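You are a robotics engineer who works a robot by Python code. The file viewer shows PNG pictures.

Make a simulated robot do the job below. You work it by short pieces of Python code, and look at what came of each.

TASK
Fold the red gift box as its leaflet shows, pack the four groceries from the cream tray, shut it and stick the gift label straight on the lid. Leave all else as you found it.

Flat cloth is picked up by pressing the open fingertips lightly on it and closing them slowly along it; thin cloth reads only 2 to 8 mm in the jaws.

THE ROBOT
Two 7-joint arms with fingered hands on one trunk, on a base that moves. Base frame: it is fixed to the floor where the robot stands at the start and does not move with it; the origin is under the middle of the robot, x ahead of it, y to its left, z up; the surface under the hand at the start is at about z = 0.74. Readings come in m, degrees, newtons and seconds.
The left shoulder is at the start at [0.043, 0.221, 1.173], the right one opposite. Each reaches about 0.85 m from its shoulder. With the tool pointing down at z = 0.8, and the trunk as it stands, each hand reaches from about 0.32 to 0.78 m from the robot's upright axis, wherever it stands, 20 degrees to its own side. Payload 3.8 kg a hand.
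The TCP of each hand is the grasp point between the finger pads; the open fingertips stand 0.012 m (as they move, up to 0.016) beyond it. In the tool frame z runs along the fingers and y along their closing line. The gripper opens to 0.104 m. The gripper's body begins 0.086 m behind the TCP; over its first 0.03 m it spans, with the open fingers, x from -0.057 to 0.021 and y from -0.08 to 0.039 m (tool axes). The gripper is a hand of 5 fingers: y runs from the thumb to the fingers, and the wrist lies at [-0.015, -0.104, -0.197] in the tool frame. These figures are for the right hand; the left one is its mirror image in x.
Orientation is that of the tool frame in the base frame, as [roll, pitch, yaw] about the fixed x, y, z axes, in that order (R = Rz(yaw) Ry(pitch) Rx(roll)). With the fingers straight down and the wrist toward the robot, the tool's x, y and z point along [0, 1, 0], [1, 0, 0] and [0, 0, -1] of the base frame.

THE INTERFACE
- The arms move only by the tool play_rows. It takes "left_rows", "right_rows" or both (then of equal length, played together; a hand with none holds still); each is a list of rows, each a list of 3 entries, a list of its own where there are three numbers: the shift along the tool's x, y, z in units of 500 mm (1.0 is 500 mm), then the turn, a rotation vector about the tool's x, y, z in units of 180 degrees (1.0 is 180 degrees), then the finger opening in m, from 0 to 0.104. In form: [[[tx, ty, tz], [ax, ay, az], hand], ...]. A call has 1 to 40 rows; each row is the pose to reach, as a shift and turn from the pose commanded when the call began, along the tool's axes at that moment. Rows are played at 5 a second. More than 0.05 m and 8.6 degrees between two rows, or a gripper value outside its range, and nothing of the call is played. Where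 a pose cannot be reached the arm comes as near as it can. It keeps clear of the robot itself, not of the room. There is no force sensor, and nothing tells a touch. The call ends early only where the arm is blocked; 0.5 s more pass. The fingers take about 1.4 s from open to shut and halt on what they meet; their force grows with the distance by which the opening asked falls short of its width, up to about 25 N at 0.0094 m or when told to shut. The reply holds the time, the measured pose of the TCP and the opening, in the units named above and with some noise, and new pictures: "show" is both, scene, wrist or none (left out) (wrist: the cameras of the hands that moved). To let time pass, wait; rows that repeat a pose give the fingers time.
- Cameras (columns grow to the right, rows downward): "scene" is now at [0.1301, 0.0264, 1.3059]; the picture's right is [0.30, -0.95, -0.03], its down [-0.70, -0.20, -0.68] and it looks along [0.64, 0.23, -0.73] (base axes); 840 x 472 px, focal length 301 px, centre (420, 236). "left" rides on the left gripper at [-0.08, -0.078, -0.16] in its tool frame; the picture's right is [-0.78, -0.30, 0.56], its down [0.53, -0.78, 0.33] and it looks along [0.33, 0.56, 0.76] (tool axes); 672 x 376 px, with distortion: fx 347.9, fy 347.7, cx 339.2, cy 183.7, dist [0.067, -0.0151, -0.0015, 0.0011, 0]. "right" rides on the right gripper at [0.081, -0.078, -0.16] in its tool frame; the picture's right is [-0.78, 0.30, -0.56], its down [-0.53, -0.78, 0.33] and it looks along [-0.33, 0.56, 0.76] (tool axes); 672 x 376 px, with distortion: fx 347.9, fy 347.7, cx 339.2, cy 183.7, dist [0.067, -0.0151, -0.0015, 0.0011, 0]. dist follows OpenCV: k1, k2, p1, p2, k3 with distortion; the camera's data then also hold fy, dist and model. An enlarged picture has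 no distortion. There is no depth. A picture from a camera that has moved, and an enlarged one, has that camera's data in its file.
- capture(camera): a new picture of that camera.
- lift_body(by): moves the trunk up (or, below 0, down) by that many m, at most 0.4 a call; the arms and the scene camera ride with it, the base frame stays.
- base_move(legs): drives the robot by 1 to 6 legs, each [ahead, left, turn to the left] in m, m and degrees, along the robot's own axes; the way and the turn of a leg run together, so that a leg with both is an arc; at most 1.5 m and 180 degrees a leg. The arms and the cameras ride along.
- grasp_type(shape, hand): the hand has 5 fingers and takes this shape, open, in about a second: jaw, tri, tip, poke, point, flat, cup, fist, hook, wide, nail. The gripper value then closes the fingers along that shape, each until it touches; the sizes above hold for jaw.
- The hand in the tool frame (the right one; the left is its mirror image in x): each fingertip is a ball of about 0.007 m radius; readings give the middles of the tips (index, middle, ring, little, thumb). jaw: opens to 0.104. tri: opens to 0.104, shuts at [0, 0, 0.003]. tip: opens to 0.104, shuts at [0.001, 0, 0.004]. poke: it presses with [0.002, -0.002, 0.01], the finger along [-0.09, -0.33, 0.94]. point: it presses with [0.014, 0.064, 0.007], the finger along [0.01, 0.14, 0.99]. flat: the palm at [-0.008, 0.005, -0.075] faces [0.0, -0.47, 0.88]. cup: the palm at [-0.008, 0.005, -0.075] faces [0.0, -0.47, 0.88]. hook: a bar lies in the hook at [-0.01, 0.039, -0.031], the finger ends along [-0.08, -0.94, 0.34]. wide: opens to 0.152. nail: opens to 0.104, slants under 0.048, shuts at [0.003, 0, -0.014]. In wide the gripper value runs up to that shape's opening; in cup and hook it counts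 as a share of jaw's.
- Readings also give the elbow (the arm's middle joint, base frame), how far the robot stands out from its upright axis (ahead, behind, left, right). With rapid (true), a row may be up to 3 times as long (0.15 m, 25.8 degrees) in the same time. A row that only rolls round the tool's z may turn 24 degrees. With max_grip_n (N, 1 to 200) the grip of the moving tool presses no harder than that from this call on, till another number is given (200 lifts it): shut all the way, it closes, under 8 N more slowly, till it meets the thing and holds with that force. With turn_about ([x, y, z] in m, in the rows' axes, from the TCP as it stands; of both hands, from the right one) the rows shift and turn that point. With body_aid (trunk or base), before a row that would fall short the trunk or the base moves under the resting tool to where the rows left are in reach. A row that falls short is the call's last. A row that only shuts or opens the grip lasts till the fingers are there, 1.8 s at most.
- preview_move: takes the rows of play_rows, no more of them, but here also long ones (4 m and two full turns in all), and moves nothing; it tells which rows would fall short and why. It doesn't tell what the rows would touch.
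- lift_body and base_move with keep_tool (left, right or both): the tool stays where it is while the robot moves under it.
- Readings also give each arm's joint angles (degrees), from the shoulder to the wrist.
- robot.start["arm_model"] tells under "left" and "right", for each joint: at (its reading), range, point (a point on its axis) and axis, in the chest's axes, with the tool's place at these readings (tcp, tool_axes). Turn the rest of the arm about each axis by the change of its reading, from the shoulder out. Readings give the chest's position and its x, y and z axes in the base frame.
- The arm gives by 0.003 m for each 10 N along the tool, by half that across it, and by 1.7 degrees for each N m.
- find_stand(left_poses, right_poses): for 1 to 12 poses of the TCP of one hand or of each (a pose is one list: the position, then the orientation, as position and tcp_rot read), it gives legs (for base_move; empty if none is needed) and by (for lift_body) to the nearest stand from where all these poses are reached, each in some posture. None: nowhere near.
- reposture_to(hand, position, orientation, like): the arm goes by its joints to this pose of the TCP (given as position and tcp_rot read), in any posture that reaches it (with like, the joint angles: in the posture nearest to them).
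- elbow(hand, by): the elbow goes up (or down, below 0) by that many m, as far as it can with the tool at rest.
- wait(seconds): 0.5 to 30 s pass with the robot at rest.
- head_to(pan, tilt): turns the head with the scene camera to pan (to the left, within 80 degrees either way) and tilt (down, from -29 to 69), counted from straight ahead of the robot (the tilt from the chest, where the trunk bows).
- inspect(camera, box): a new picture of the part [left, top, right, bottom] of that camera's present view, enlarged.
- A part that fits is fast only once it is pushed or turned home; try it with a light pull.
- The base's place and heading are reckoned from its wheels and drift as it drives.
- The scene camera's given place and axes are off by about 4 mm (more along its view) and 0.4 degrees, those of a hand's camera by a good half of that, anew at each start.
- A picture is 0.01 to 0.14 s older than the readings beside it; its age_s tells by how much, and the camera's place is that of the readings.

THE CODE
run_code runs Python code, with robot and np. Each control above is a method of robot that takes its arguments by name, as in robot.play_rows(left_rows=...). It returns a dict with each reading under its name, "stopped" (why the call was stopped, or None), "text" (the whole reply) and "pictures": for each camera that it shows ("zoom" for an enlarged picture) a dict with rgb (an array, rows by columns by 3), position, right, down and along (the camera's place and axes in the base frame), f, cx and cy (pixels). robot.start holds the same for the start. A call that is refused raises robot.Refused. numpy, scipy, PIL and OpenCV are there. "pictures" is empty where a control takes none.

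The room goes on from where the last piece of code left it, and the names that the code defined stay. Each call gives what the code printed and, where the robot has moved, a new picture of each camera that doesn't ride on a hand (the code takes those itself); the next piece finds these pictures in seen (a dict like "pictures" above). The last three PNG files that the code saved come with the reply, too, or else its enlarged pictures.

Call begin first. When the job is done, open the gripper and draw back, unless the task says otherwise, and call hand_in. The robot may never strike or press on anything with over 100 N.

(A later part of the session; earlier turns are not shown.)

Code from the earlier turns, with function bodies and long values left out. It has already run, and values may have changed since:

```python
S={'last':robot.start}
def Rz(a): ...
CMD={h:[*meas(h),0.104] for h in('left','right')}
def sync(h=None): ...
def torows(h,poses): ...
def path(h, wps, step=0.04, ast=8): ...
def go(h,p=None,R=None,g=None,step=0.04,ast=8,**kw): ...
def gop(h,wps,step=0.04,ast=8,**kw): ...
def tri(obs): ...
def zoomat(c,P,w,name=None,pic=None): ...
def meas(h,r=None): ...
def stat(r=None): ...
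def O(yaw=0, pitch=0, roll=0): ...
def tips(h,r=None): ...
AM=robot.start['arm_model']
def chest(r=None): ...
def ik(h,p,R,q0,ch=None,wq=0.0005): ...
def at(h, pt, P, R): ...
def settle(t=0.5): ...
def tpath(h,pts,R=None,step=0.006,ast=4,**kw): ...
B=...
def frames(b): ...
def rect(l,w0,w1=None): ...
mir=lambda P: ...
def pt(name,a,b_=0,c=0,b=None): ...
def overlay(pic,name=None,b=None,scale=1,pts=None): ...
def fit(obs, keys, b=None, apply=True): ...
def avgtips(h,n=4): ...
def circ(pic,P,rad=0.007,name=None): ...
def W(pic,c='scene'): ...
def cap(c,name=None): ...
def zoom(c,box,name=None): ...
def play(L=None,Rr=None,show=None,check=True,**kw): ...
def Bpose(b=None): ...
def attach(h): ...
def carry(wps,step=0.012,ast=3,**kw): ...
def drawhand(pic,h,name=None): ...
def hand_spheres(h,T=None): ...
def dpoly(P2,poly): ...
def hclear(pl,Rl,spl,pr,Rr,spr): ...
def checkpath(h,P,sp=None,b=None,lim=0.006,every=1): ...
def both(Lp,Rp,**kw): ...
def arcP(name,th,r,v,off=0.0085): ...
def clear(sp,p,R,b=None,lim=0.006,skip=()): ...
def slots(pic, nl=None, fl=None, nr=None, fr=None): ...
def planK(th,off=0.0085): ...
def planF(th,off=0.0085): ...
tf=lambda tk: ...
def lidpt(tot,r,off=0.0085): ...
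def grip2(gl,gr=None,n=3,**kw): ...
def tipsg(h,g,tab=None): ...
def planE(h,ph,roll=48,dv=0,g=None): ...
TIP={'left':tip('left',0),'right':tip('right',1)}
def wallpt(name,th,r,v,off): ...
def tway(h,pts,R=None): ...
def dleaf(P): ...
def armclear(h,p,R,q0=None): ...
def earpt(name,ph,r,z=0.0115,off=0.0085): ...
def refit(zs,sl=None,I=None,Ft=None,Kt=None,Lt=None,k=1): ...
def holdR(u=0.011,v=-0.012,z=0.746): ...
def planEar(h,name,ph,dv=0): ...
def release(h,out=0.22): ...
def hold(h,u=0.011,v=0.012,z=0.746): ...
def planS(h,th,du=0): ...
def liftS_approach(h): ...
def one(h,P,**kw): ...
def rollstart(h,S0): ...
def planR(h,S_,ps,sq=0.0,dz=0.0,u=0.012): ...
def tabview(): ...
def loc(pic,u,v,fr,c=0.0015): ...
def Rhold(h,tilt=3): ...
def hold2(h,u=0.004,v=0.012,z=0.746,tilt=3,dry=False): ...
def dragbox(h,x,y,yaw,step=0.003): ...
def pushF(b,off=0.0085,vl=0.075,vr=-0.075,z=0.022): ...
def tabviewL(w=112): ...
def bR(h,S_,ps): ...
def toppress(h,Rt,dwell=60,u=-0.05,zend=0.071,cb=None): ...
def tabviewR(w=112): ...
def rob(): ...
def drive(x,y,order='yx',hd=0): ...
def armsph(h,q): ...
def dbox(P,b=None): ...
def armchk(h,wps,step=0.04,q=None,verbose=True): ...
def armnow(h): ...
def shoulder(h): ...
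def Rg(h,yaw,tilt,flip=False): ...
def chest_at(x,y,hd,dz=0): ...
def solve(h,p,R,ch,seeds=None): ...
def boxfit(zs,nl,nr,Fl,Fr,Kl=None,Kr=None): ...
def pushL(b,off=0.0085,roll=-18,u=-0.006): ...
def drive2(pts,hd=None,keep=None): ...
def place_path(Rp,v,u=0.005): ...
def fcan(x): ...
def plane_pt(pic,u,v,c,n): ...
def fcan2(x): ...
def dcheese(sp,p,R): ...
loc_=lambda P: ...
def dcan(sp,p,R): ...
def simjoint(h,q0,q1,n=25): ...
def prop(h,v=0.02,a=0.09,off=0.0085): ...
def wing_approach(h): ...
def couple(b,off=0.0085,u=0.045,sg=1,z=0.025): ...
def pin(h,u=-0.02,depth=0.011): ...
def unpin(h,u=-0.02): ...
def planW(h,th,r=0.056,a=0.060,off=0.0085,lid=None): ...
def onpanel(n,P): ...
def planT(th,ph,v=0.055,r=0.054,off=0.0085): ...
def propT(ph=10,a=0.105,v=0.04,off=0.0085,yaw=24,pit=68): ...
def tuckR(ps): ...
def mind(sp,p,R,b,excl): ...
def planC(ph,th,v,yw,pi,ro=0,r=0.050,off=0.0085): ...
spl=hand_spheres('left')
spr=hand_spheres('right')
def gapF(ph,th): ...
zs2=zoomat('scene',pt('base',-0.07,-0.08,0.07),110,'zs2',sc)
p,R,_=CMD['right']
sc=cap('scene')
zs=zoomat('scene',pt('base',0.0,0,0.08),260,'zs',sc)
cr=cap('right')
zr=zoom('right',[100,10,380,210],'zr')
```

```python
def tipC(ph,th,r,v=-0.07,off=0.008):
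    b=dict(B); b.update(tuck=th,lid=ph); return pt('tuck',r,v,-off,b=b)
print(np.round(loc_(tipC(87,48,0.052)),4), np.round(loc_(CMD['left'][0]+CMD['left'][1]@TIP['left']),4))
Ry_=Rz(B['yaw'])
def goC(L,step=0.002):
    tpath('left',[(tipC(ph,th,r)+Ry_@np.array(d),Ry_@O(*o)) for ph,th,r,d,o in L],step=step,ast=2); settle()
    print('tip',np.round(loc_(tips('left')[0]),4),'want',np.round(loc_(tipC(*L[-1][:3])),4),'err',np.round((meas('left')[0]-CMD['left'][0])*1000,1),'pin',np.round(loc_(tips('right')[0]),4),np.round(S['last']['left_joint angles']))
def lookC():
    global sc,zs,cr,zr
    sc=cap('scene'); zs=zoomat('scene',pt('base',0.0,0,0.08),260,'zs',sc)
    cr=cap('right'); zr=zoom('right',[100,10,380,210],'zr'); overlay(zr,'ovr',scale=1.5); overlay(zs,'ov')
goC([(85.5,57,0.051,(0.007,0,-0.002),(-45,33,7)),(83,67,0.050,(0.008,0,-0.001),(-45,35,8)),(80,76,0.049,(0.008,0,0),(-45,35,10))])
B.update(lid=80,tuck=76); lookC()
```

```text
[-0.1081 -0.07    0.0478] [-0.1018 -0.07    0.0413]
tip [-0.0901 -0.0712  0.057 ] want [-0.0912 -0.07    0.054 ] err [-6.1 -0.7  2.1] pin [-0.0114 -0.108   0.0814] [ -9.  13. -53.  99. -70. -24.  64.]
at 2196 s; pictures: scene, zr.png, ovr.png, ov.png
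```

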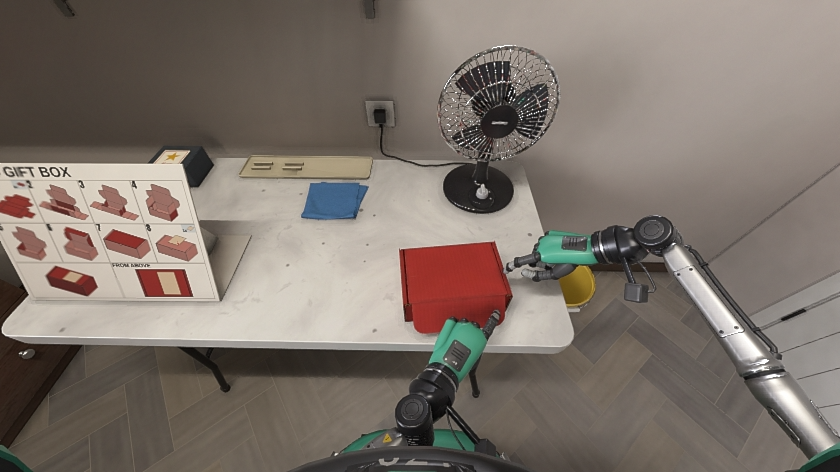

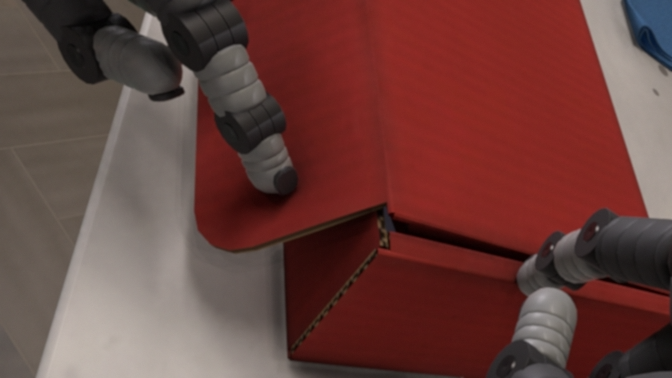

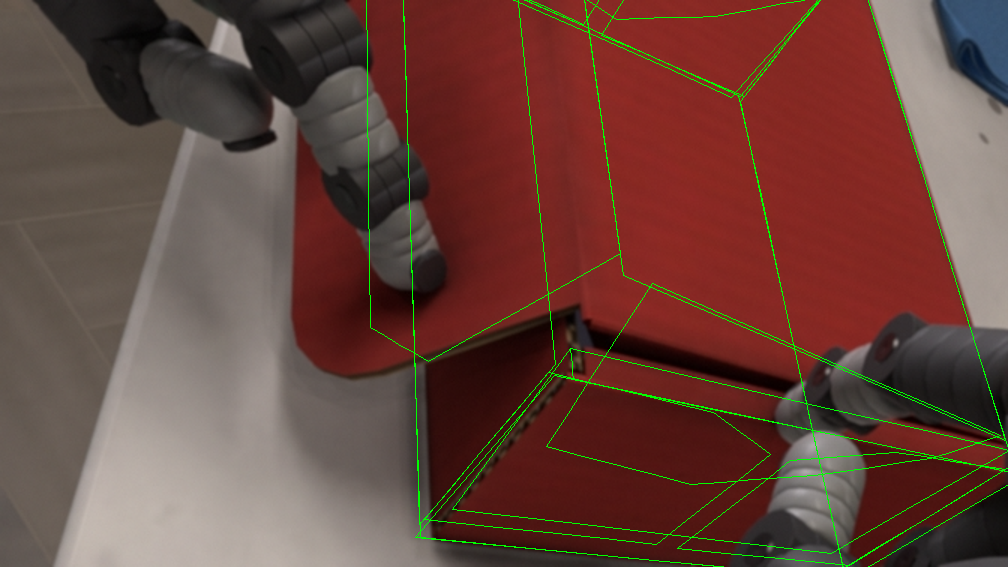

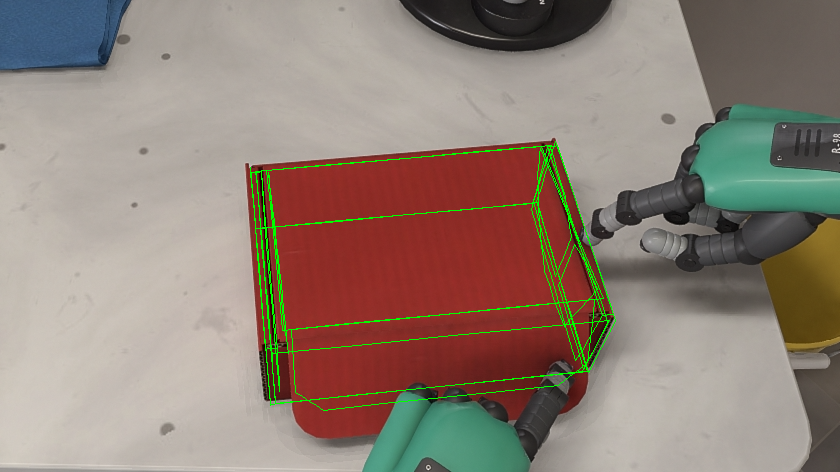

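```python
B['x']+=0.0025; B.update(lid=87,tuck=53); print(onpanel('tuck',tips('left')[0]))
def UZ(u,z,v=-0.06): return pt('base',u,v,z)
L=[(UZ(-0.097,0.059,-0.068),Ry_@O(-45,32,8)),(UZ(-0.108,0.047,-0.064),Ry_@O(-42,16,4)),(UZ(-0.116,0.039),Ry_@O(-40,4,0)),(UZ(-0.119,0.032),Ry_@O(-40,0,0)),(UZ(-0.118,0.023),Ry_@O(-40,0,0))]
w=tway('left',L); b=dict(B); b.update(lid=87,tuck=44)
q=S['last']['left_joint angles']; pp,Rp=meas('right')
for p,R in w:
    q,e,a=ik('left',p,R,q); print(np.round(p,3),q.round(),round(e,1),clear(spl,p,R,b,0.008),hclear(p,R,spl,pp,Rp,spr))
print(robot.preview_move(left_rows=torows('left',path('left',w,0.004,3)))['text'][:300])
```

```text
[ 0.0342 -0.071  -0.0062]
[ 0.37  -0.352  0.77 ] [ -6.  16. -56. 102. -57. -28.  56.] 0.0 ['tuck:indexTip -3'] (80, 'index', 'index')
[ 0.351 -0.346  0.773] [  0.  17. -61. 109. -27. -49.  37.] 0.0 ['tuck:indexTip -5'] (94, 'index', 'index')
[ 0.34  -0.343  0.777] [  4.  13. -59. 111. -12. -63.  30.] 0.0 ['tuck:indexTip -5'] (104, 'index', 'index')
[ 0.336 -0.343  0.774] [  5.  12. -59. 110. -10. -67.  29.] 0.0 ['tuck:indexTip -2'] (107, 'index', 'index')
[ 0.337 -0.343  0.765] [  5.  12. -59. 108. -10. -66.  29.] 0.0 ['tuck:index -3'] (109, 'index', 'index')
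every row is in reach
left fingertips at the last pose, as now bent (base frame): [[0.464, -0.286, 0.767], [0.407, -0.238, 0.825], [0.41, -0.223, 0.829], [0.414, -0.211, 0.834], [0.432, -0.278, 0.794]]
at 2196 s; pictures: scene
```

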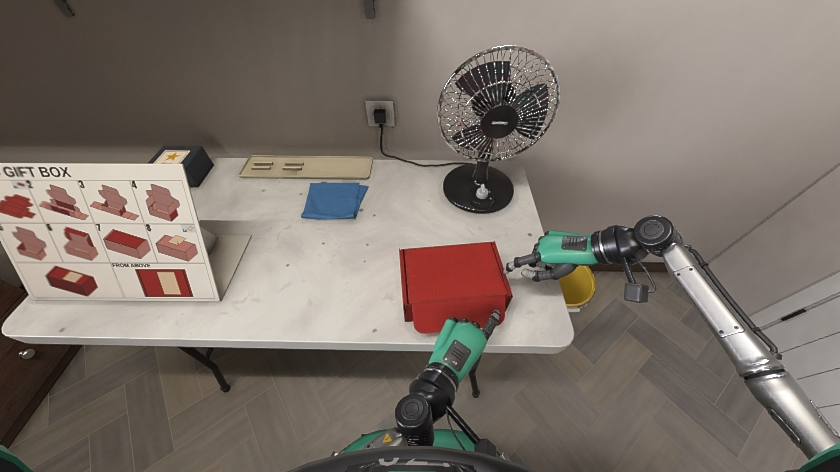

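```python
def rep():
    print('tip',np.round(loc_(tips('left')[0]),4),'cmd',np.round(loc_(CMD['left'][0]+CMD['left'][1]@TIP['left']),4),'err',np.round((meas('left')[0]-CMD['left'][0])*1000,1),'pin',np.round(loc_(tips('right')[0]),4),np.round(S['last']['left_joint angles']))
tpath('left',L[:2],step=0.003,ast=3); settle(); rep()
tpath('left',L[2:],step=0.003,ast=3); settle(); rep()
B.update(lid=87,tuck=45); lookC()
```

```text
tip [-0.1123 -0.0609  0.0485] cmd [-0.108 -0.064  0.047] err [-1.9  0.2  2.5] pin [-0.0139 -0.1082  0.0816] [ -1.  16. -60. 110. -27. -49.  36.]
tip [-0.1214 -0.0595  0.0232] cmd [-0.118 -0.06   0.023] err [-3.4 -0.4  0.3] pin [-0.0128 -0.1082  0.0831] [  4.  12. -58. 109. -10. -66.  28.]
at 2203 s; pictures: scene, zr.png, ovr.png, ov.png
```

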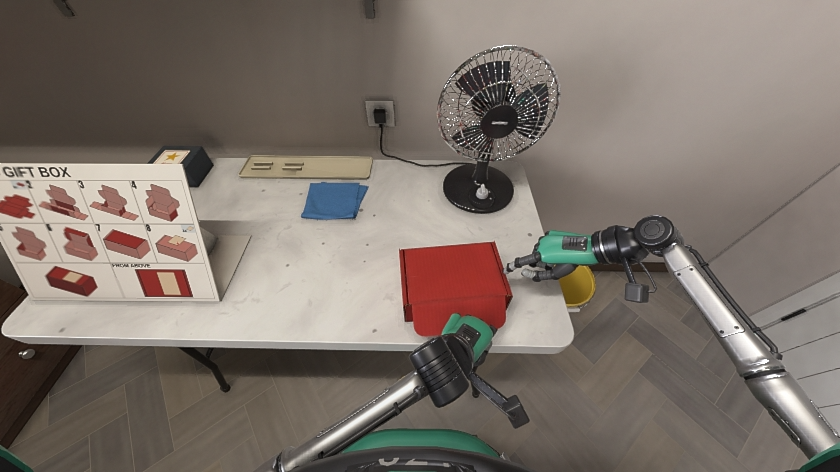

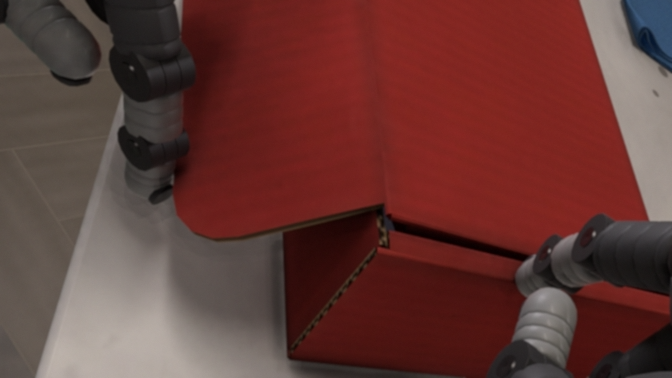

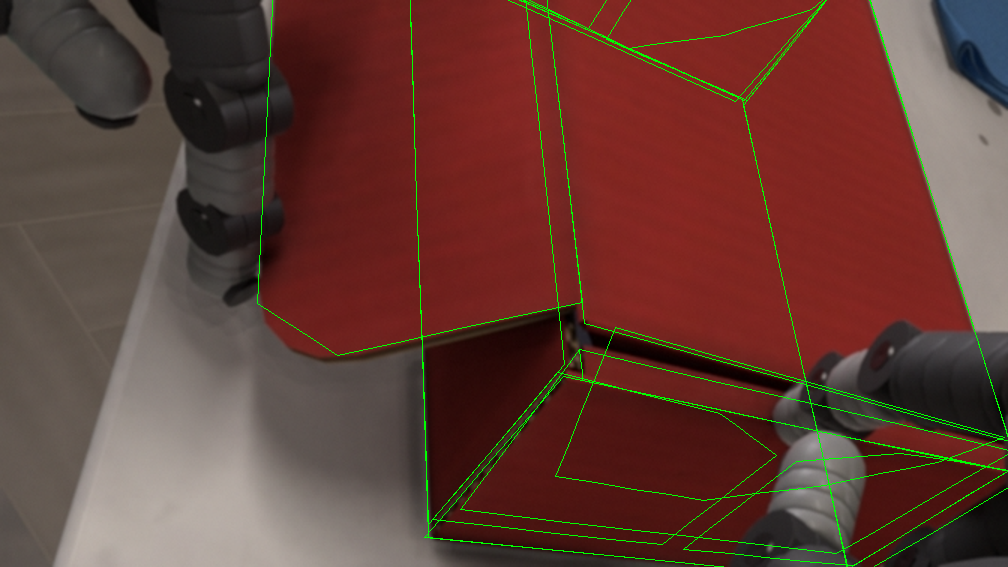

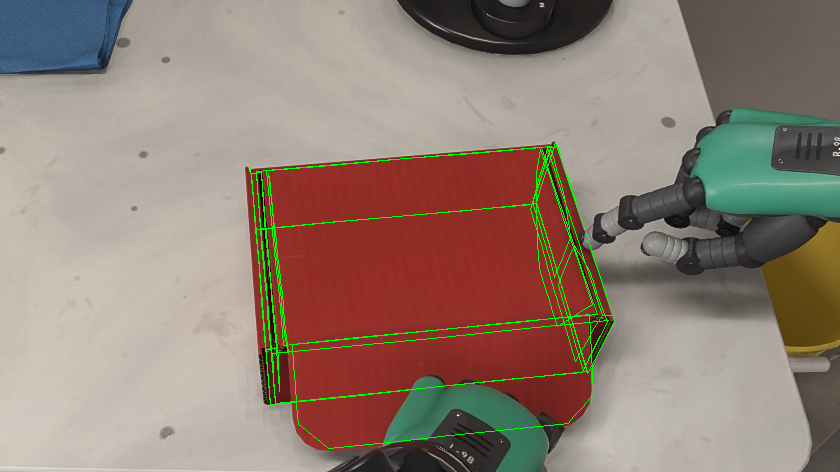

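```python
Rv=Ry_@O(-40,0,0)
tpath('left',[UZ(-0.106,0.022),UZ(-0.097,0.023)],R=Rv,step=0.002); settle(); rep()
B.update(lid=83,tuck=69); lookC()
```

```text
tip [-0.1004 -0.0594  0.0233] cmd [-0.097 -0.06   0.023] err [-3.1  0.9  0.7] pin [-0.0133 -0.1087  0.0829] [  7.  11. -57. 106.  -7. -65.  27.]
at 2207 s; pictures: scene, zr.png, ovr.png, ov.png
```

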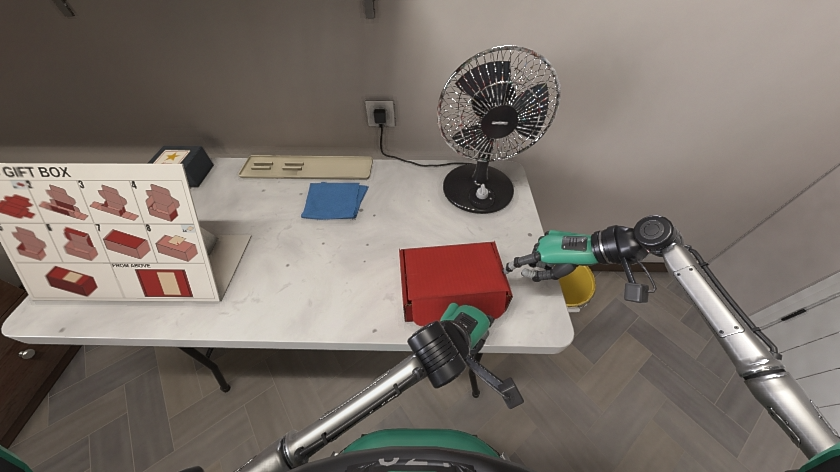

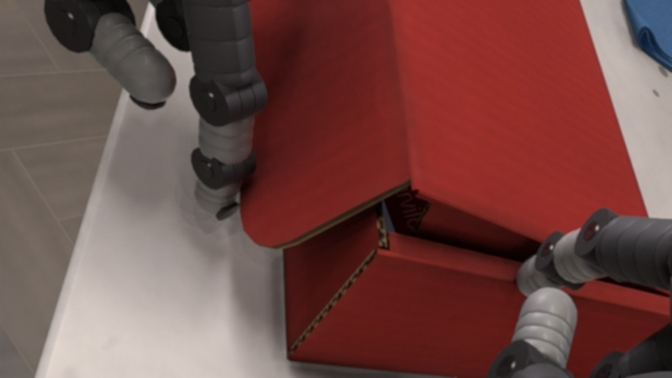

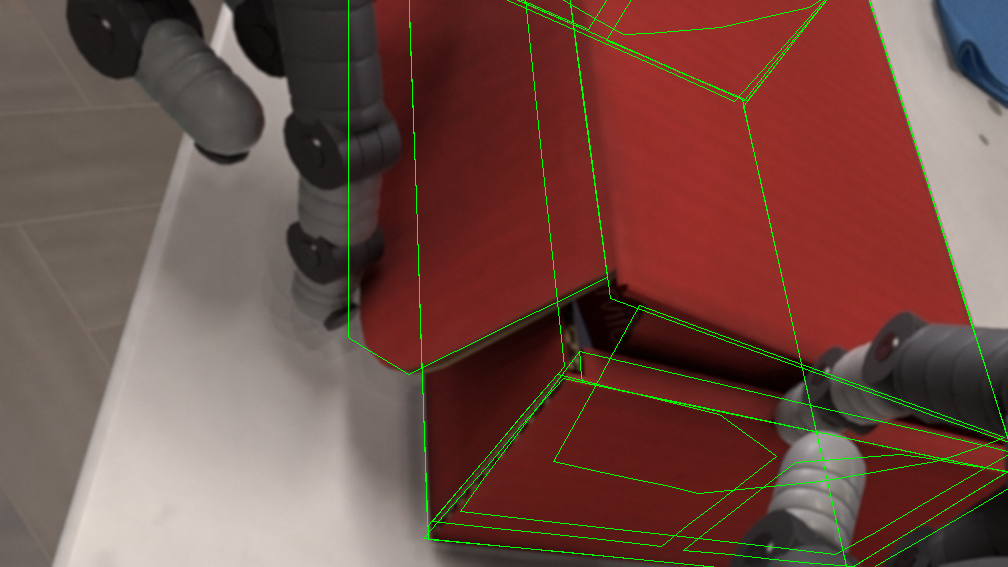

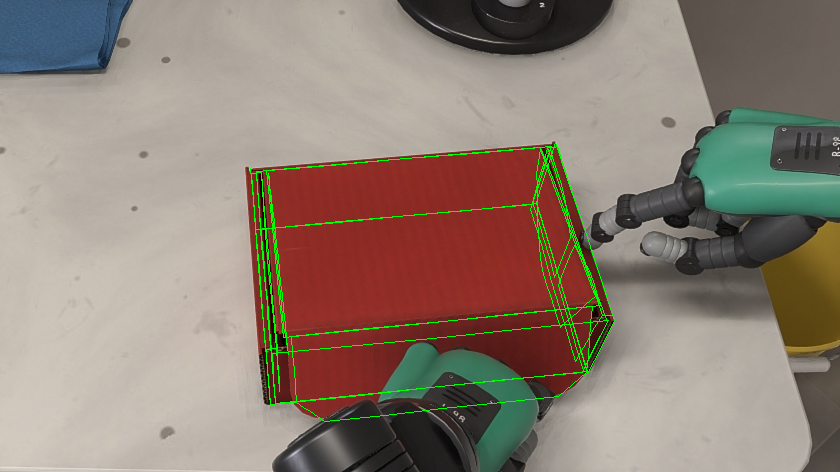

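```python
tpath('left',[UZ(-0.0925,0.029),UZ(-0.0875,0.039),UZ(-0.0835,0.050)],R=Rv,step=0.002); settle(); rep()
B.update(lid=69,tuck=93); lookC()
```

```text
tip [-0.086  -0.0603  0.0502] cmd [-0.0835 -0.06    0.05  ] err [-2.2  0.   0.4] pin [-0.0131 -0.1089  0.0834] [  9.  11. -55. 109.  -4. -69.  25.]
at 2211 s; pictures: scene, zr.png, ovr.png, ov.png
```

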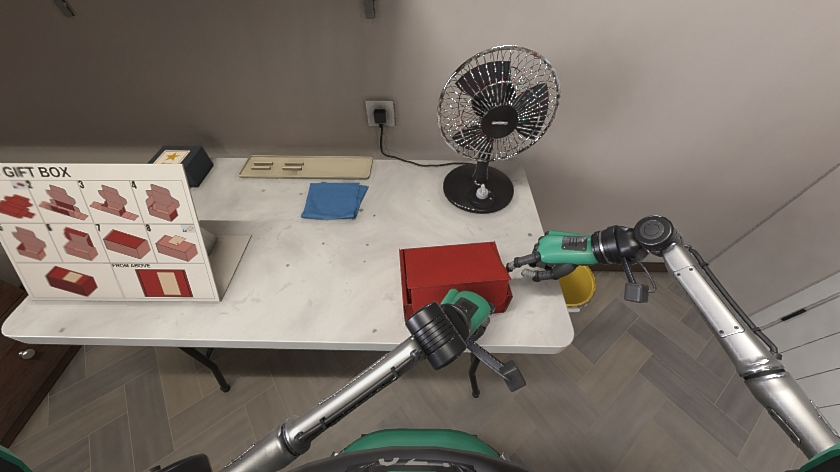

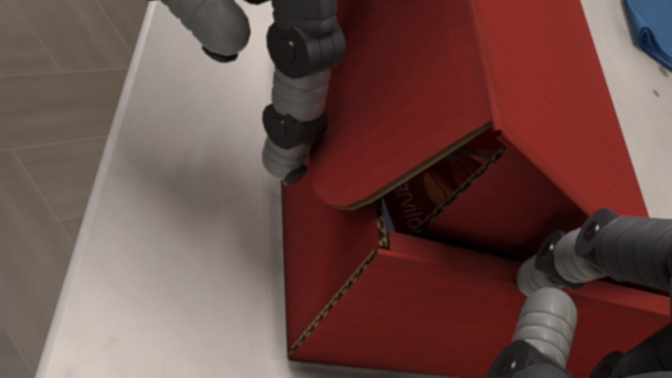

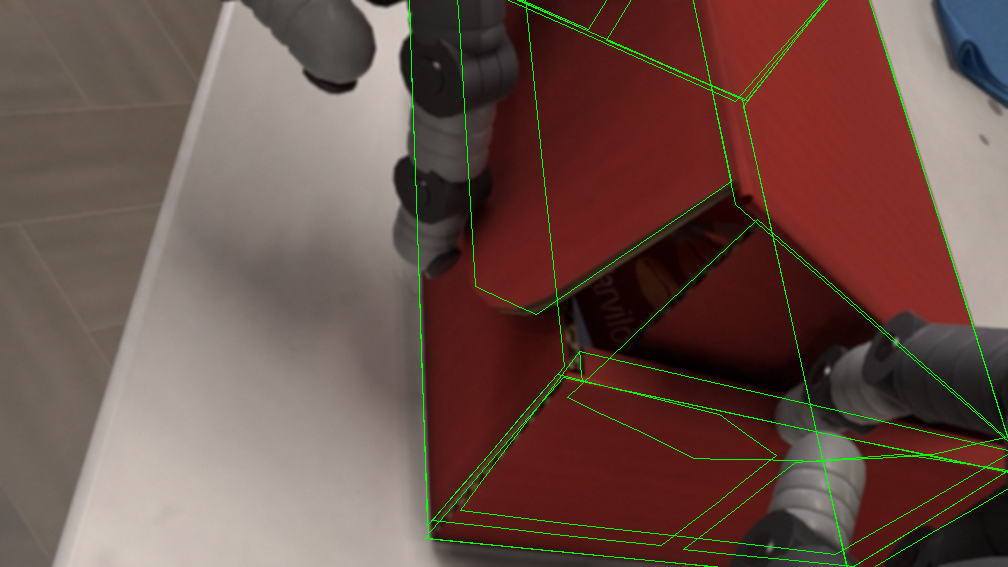

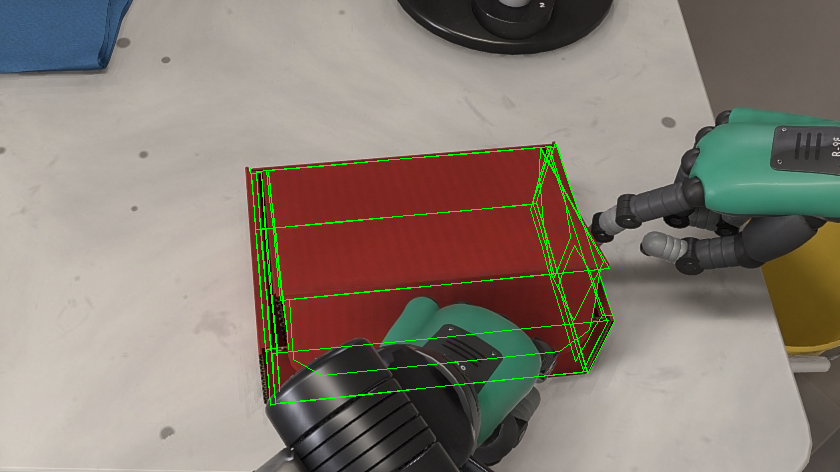

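```python
tpath('left',[UZ(-0.095,0.066),UZ(-0.107,0.085),UZ(-0.118,0.10),UZ(-0.135,0.108)],R=Rv,step=0.004); settle(0.8); rep()
B.update(lid=58,tuck=58)
sc=cap('scene'); zs=zoomat('scene',pt('base',0.0,0,0.08),260,'zs',sc)
cr=cap('right'); zr=zoom('right',[120,0,420,168],'zr'); overlay(zr,'ovr',scale=1.5); overlay(zs,'ov')
```

```text
tip [-0.1371 -0.0596  0.109 ] cmd [-0.135 -0.06   0.108] err [-1.5  0.4  1.3] pin [-0.0129 -0.1082  0.0823] [  6.  10. -60. 122.  -9. -81.  27.]
at 2216 s; pictures: scene, zr.png, ovr.png, ov.png
```

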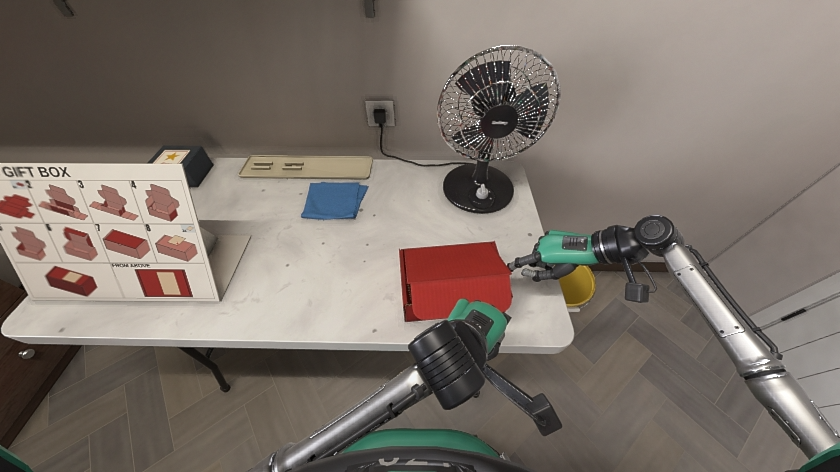

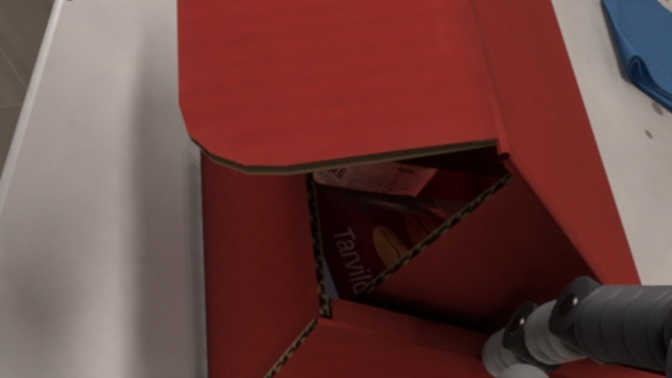

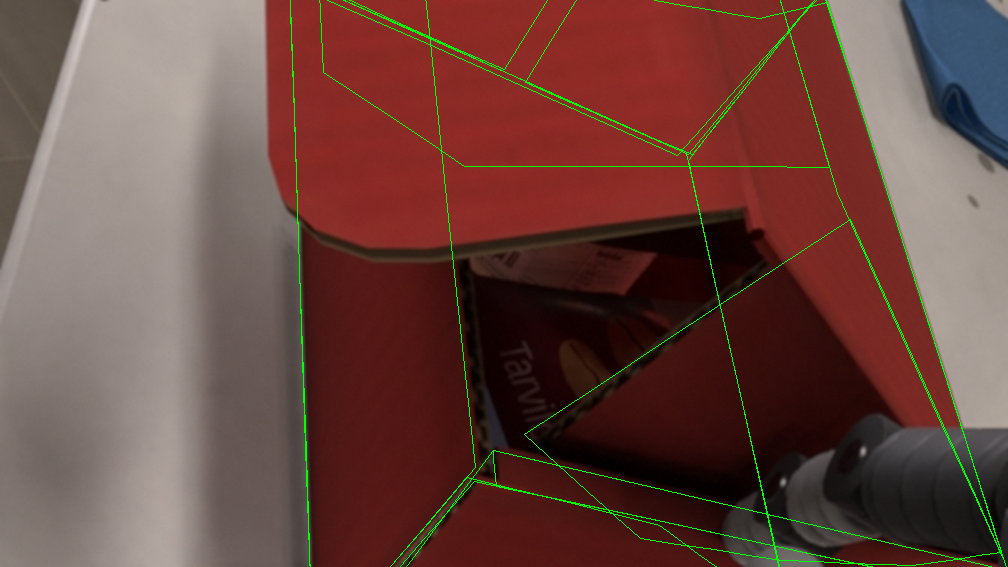

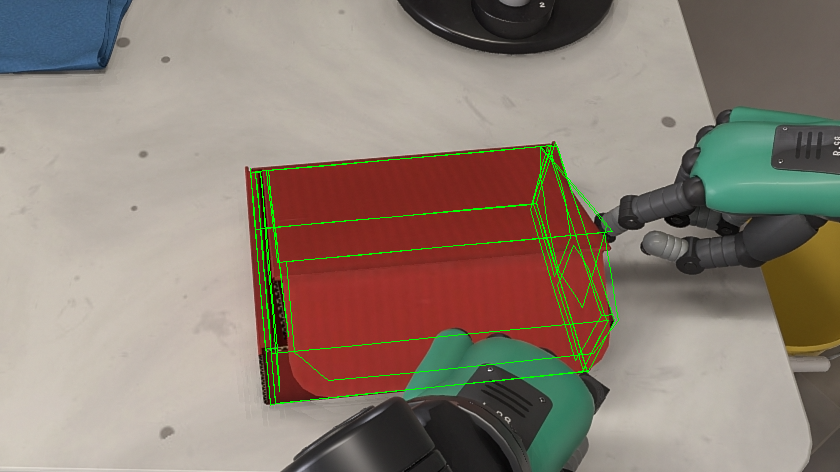

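```python
o=[(zr,496,143,'tuck',0,-0.092),(zr,290,168,'tuck',0.047,-0.092),(zs,288,277,'tuck',0,0.092),(zs,330,397,'tuck',0.068,0.07)]
fit(o,['lid','tuck'])
ph0,th0=B['lid'],B['tuck']
Rf=Ry_@O(-45,33,8)
L=[(UZ(-0.135,0.135),Ry_@O(-42,18,4)),(tipC(ph0,th0,0.053,-0.06,0.022),Rf),(tipC(ph0,th0,0.053,-0.06,0.009),Rf)]
w=tway('left',L); checkpath('left',path('left',w,0.01,5),lim=0.005)
tpath('left',L[:2],step=0.008,ast=5); settle(); sync('left'); tpath('left',L[2:],step=0.003); settle(); rep()
def goC(L,step=0.0025,d=(0.002,0,0)):
    tpath('left',[(tipC(ph,th,r,-0.06)+Ry_@np.array(d),Rf) for ph,th,r in L],step=step,ast=2); settle(); rep()
    B.update(lid=L[-1][0],tuck=L[-1][1]); print('want',np.round(loc_(tipC(*L[-1],-0.06)),4))
goC([(72,66,0.052),(78,74,0.051),(77,81,0.050),(73,87,0.049)])
lookC()
```

```text
{'lid': 63.0457, 'tuck': 64.4907} resid mm [2.  1.3 1.6 3.8]
left 10 [ 0.367 -0.344  0.817] ['tuck:indexTip 0']
tip [-0.1004 -0.0594  0.1079] cmd [-0.0999 -0.06    0.1077] err [-0.1  0.9  0.5] pin [-0.0131 -0.1083  0.0823] [ -2.  22. -62. 113. -50. -37.  54.]
tip [-0.0859 -0.0606  0.0712] cmd [-0.0826 -0.06    0.0682] err [-2.3 -0.1  1.8] pin [-0.0127 -0.1092  0.082 ] [ -2.  20. -59. 104. -55. -31.  60.]
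want [-0.0846 -0.06    0.0682]
at 2229 s; pictures: scene, zr.png, ovr.png, ov.png
```

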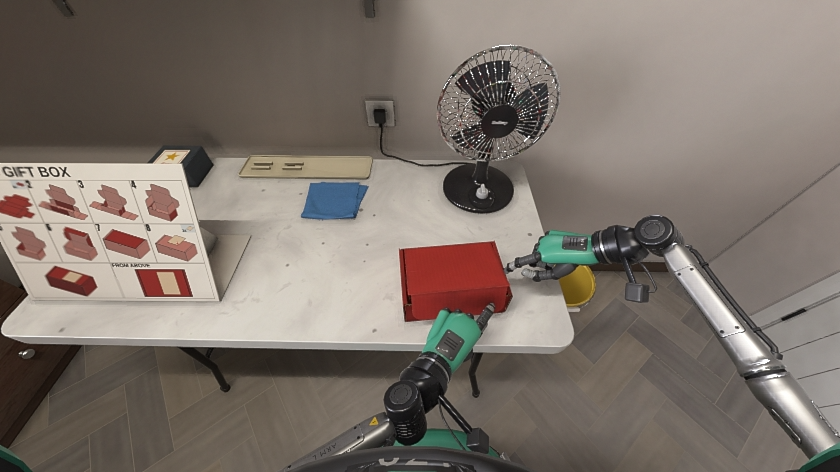

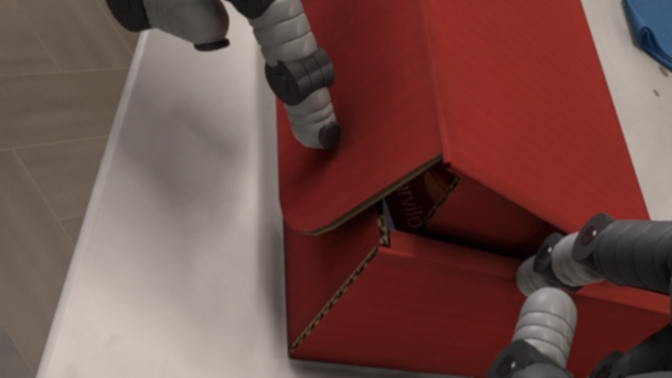

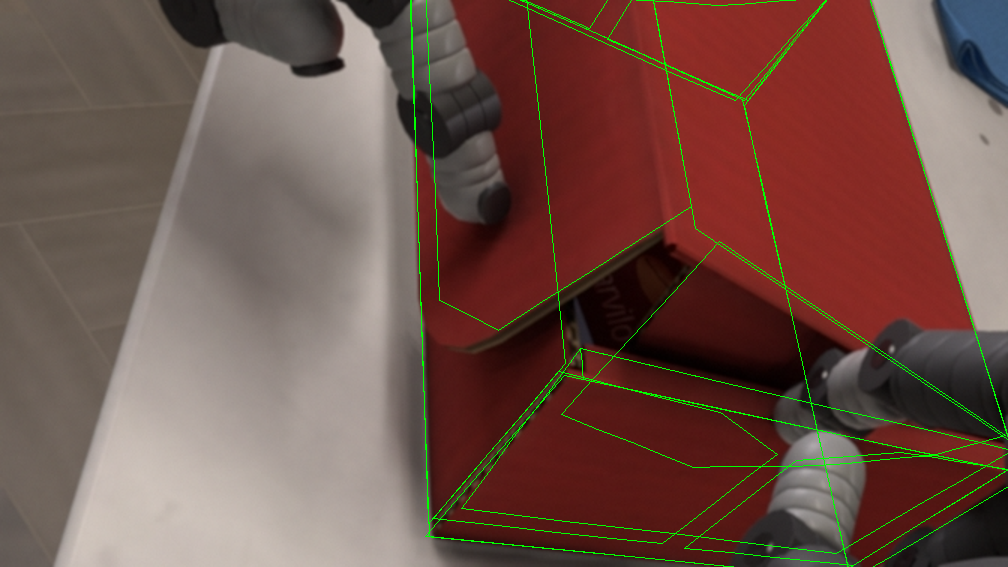

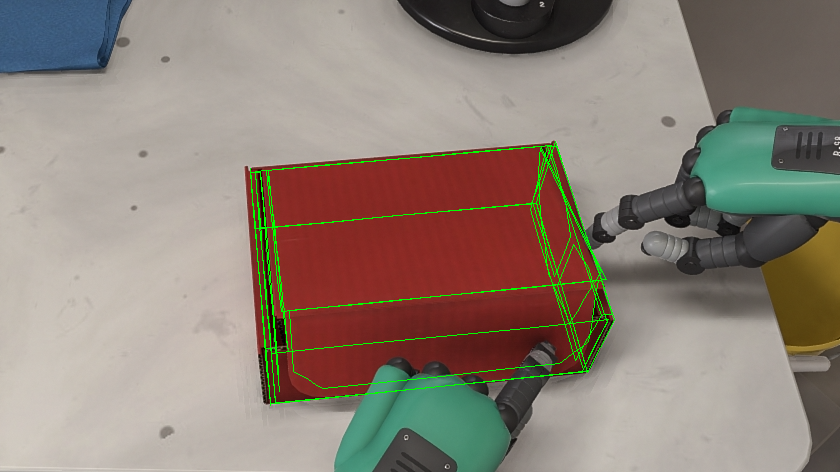

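```python
fit([(zr,441,158,'tuck',0,-0.092),(zr,333,225,'tuck',0.047,-0.092)],['lid','tuck'])
r0=onpanel('tuck',tips('left')[0]); print(r0)
rr=float(r0[0])
goC([(73,87,rr),(68,92,rr),(63,96,rr),(58,100,rr)],d=(0.003,0,-0.001))
lookC()
```

```text
{'lid': 76.049, 'tuck': 86.9763} resid mm [1.7 1.6]
[ 0.0388 -0.0606 -0.0128]
tip [-0.0699 -0.0608  0.1108] cmd [-0.0655 -0.06    0.1096] err [-3.6 -0.6  0.1] pin [-0.0125 -0.109   0.082 ] [  3.  22. -61. 110. -44. -36.  53.]
want [-0.0685 -0.06    0.1106]
at 2234 s; pictures: scene, zr.png, ovr.png, ov.png
```

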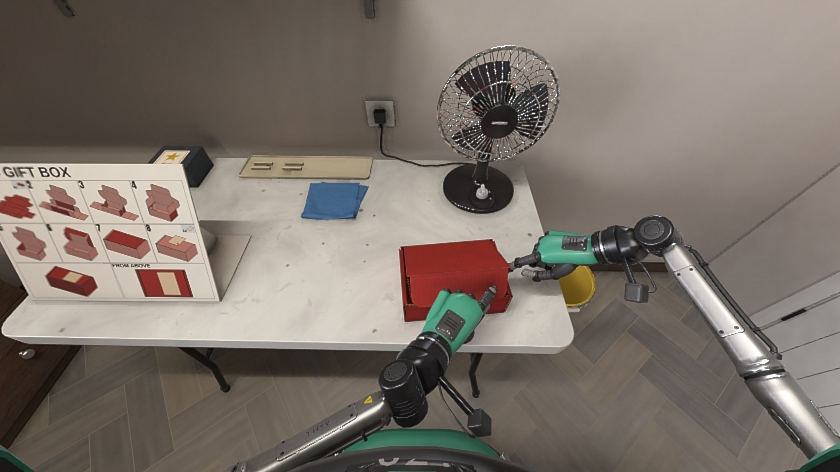

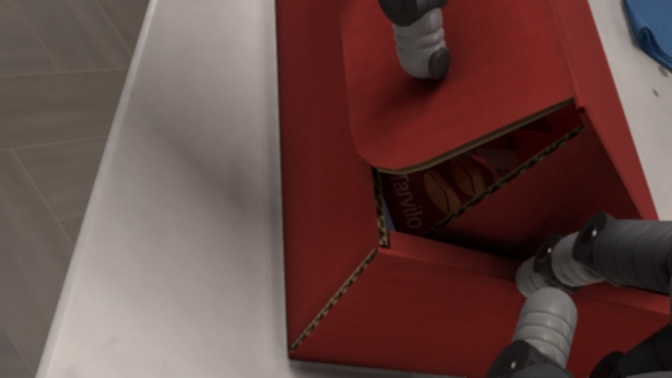

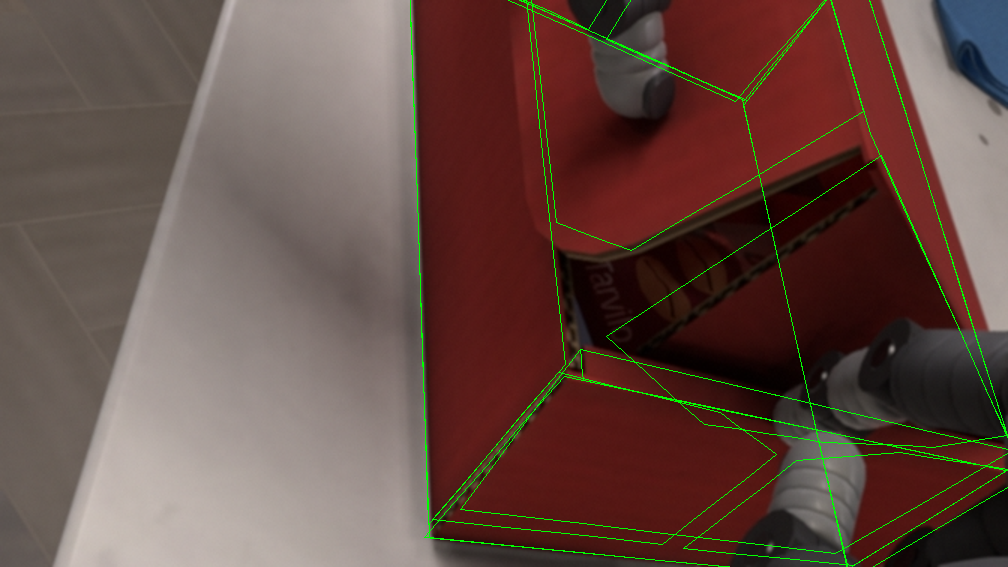

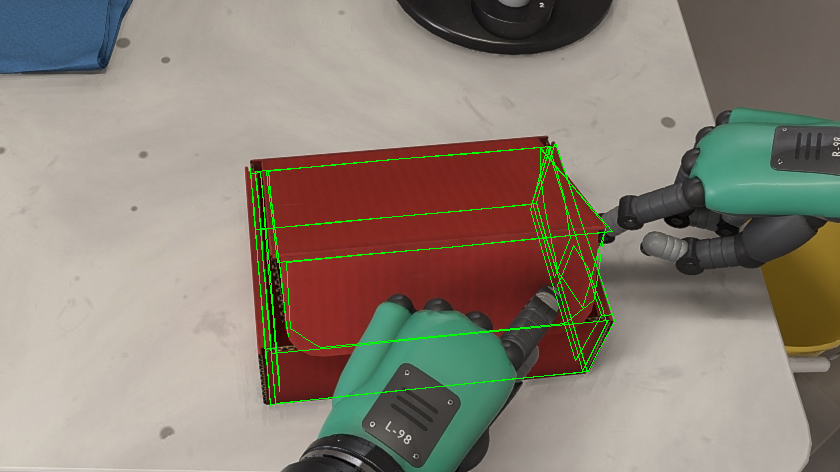

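```python
z1=zoomat('scene',pt('base',0.0,0.09,0.085),140,'z1',sc)
cl=cap('left','cl')
zr2=zoom('right',[200,20,380,121],'zr2')
```

```text
at 2234 s; pictures: z1.png, cl.png, zr2.png
```

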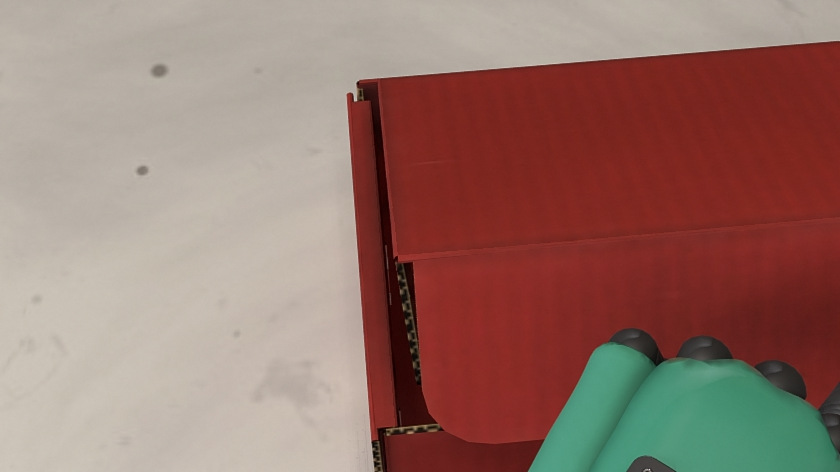

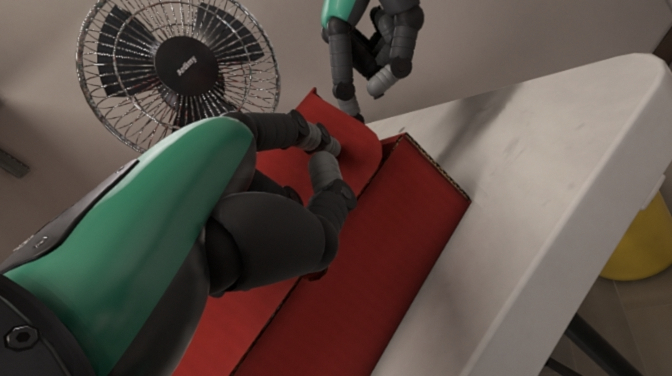

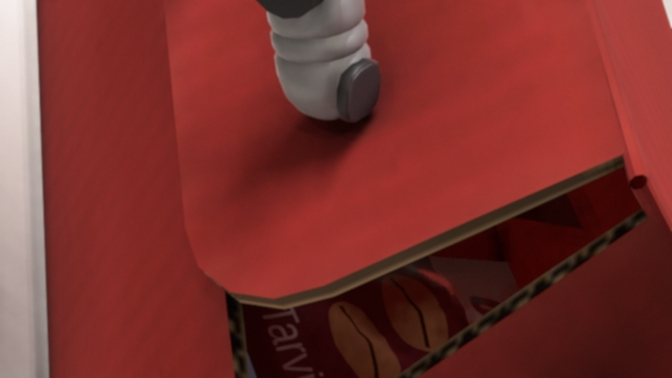

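```python
fit([(z1,381,81,'lid',0,0.097),(z1,398,260,'lid',0.135,0.097),(z1,490,443,'tuck',0.068,0.068),(zr2,623,163,'tuck',0,-0.092),(zr2,335,288,'tuck',0.047,-0.092),(zr2,192,245,'tuck',0.068,-0.07),(cl,313,89,'lid',0.135,-0.097),(cl,381,160,'tuck',0.068,-0.072)],['K','lid','tuck'])
print(onpanel('tuck',tips('left')[0]), 'edge',np.round(loc_(pt('tuck',0.068,0,-0.0015)),4),np.round(loc_(pt('tuck',0.068,0,0.0015)),4),'crease',np.round(loc_(pt('tuck',0,0,0)),4))
overlay(zr2,'ovr',scale=1.3); overlay(cl,'ovl',scale=1.5)
```

```text
{'K': 83.4872, 'lid': 67.8588, 'tuck': 87.1974} resid mm [1.6 2.6 6.6 2.4 0.7 2.7 3.3 3. ]
[ 0.0394 -0.0608 -0.0108] edge [-0.0768  0.      0.0815] [-0.0743  0.      0.08  ] crease [-0.0401 -0.      0.1388]
at 2234 s; pictures: ovr.png, ovl.png
```

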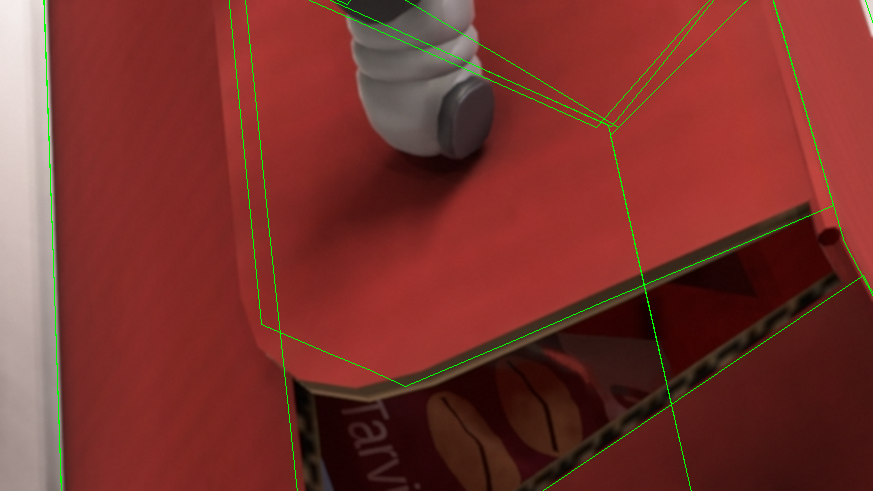

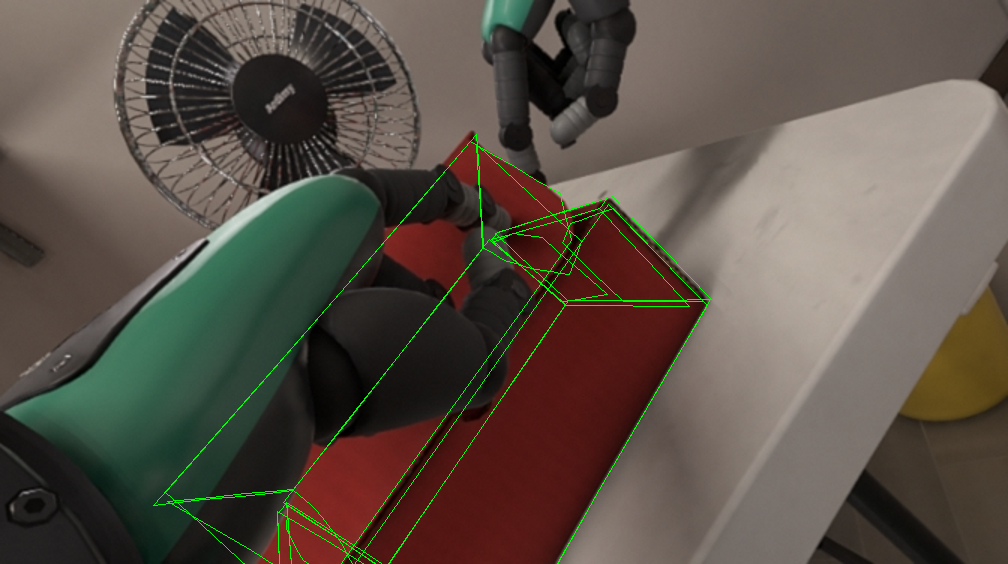

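```python
tpath('left',[UZ(-0.082,0.112),UZ(-0.095,0.116),UZ(-0.108,0.126)],R=Rf,step=0.003); settle(0.7); rep()
B.update(K=89,lid=63,tuck=66)
print(AM['right']['range'])
exr=np.linalg.norm(spr[:,:3]-TIP['right'],axis=1)<0.015
b=dict(B); b.update(K=90,lid=58)
for v in (-0.06,-0.08):
  for yw,pi,ro in ((70,0,0),(80,5,0),(90,10,0),(90,25,0),(80,10,15),(80,10,-15),(70,10,-20),(70,10,20),(100,25,0)):
    R=Ry_@O(yw,pi,ro); p=at('right',TIP['right'],pt('base',0.069+0.0085,v,0.062),R)
    print(v,yw,pi,ro,round(mind(spr,p,R,b,exr)*1000),solve('right',p,R,chest(),seeds=[S['last']['right_joint angles']])[:4])
sc=cap('scene'); zs=zoomat('scene',pt('base',0.0,0,0.08),220,'zs',sc)
cr=cap('right'); zr=zoom('right',[120,0,420,168],'zr')
```

```text
tip [-0.1083 -0.0603  0.1264] cmd [-0.108 -0.06   0.126] err [-0.1 -0.5  0. ] pin [-0.0125 -0.1089  0.0818] [ -1.  23. -63. 117. -48. -41.  52.]
[[-66.0, 170.0], [-23.0, 147.0], [-147.0, 147.0], [2.0, 144.0], [-164.0, 164.0], [-115.0, 115.0], [-172.0, 172.0]]
-0.06 70 0 0 -1 (array([ 36.,  25., -23.,  67.,  67., -77., -70.]), np.float64(0.0), np.float64(0.0), 'd 0.549')
-0.06 80 5 0 -1 (array([ 43.,  21., -23.,  52.,  72., -82., -87.]), np.float64(0.0), np.float64(0.0), 'd 0.583')
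-0.06 90 10 0 -1 (array([  59.,   12.,  -21.,   18.,   71.,  -87., -111.]), np.float64(0.2), np.float64(0.0), 'd 0.622')
-0.06 90 25 0 -4 (array([  58.,   13.,  -13.,   11.,   77.,  -88., -120.]), np.float64(15.6), np.float64(5.0), 'd 0.623')
-0.06 80 10 15 -1 (array([ 62.,  11., -20.,  11.,  69., -88., -99.]), np.float64(8.9), np.float64(2.9), 'd 0.623')
-0.06 80 10 -15 -8 (array([ 29.,  25., -18.,  68.,  76., -70., -94.]), np.float64(0.0), np.float64(0.0), 'd 0.546')
-0.06 70 10 -20 -7 (array([ 18.,  28., -16.,  83.,  71., -58., -83.]), np.float64(0.0), np.float64(0.0), 'd 0.503')
-0.06 70 10 20 -4 (array([ 60.,  12., -18.,  11.,  71., -87., -91.]), np.float64(3.2), np.float64(1.0), 'd 0.623')
-0.06 100 25 0 1 (array([  60.,   12.,  -16.,   11.,   75.,  -90., -124.]), np.float64(29.5), np.float64(9.4), 'd 0.623')
-0.08 70 0 0 -1 (array([ 36.,  26., -22.,  65.,  68., -78., -72.]), np.float64(0.0), np.float64(0.0), 'd 0.554')
-0.08 80 5 0 -1 (array([ 44.,  22., -22.,  49.,  73., -83., -90.]), np.float64(0.0), np.float64(0.0), 'd 0.589')
-0.08 90 10 0 0 (array([  62.,   13.,  -20.,   12.,   70.,  -87., -115.]), np.float64(2.0), np.float64(0.6), 'd 0.623')
-0.08 90 25 0 -1 (array([  58.,   15.,  -13.,   11.,   77.,  -88., -121.]), np.float64(18.3), np.float64(5.8), 'd 0.623')
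-0.08 80 10 15 3 (array([  62.,   13.,  -20.,   11.,   69.,  -88., -100.]), np.float64(11.3), np.float64(3.6), 'd 0.623')
-0.08 80 10 -15 -5 (array([ 30.,  26., -16.,  66.,  78., -72., -96.]), np.float64(0.0), np.float64(0.0), 'd 0.552')
-0.08 70 10 -20 -7 (array([ 18.,  29., -14.,  82.,  73., -59., -85.]), np.float64(0.0), np.float64(0.0), 'd 0.508')
-0.08 70 10 20 2 (array([ 60.,  14., -18.,  11.,  71., -87., -93.]), np.float64(5.8), np.float64(1.8), 'd 0.623')
-0.08 100 25 0 1 (array([  60.,   13.,  -16.,   11.,   74.,  -91., -125.]), np.float64(32.0), np.float64(10.2), 'd 0.623')
at 2238 s; pictures: scene, zs.png, zr.png
```

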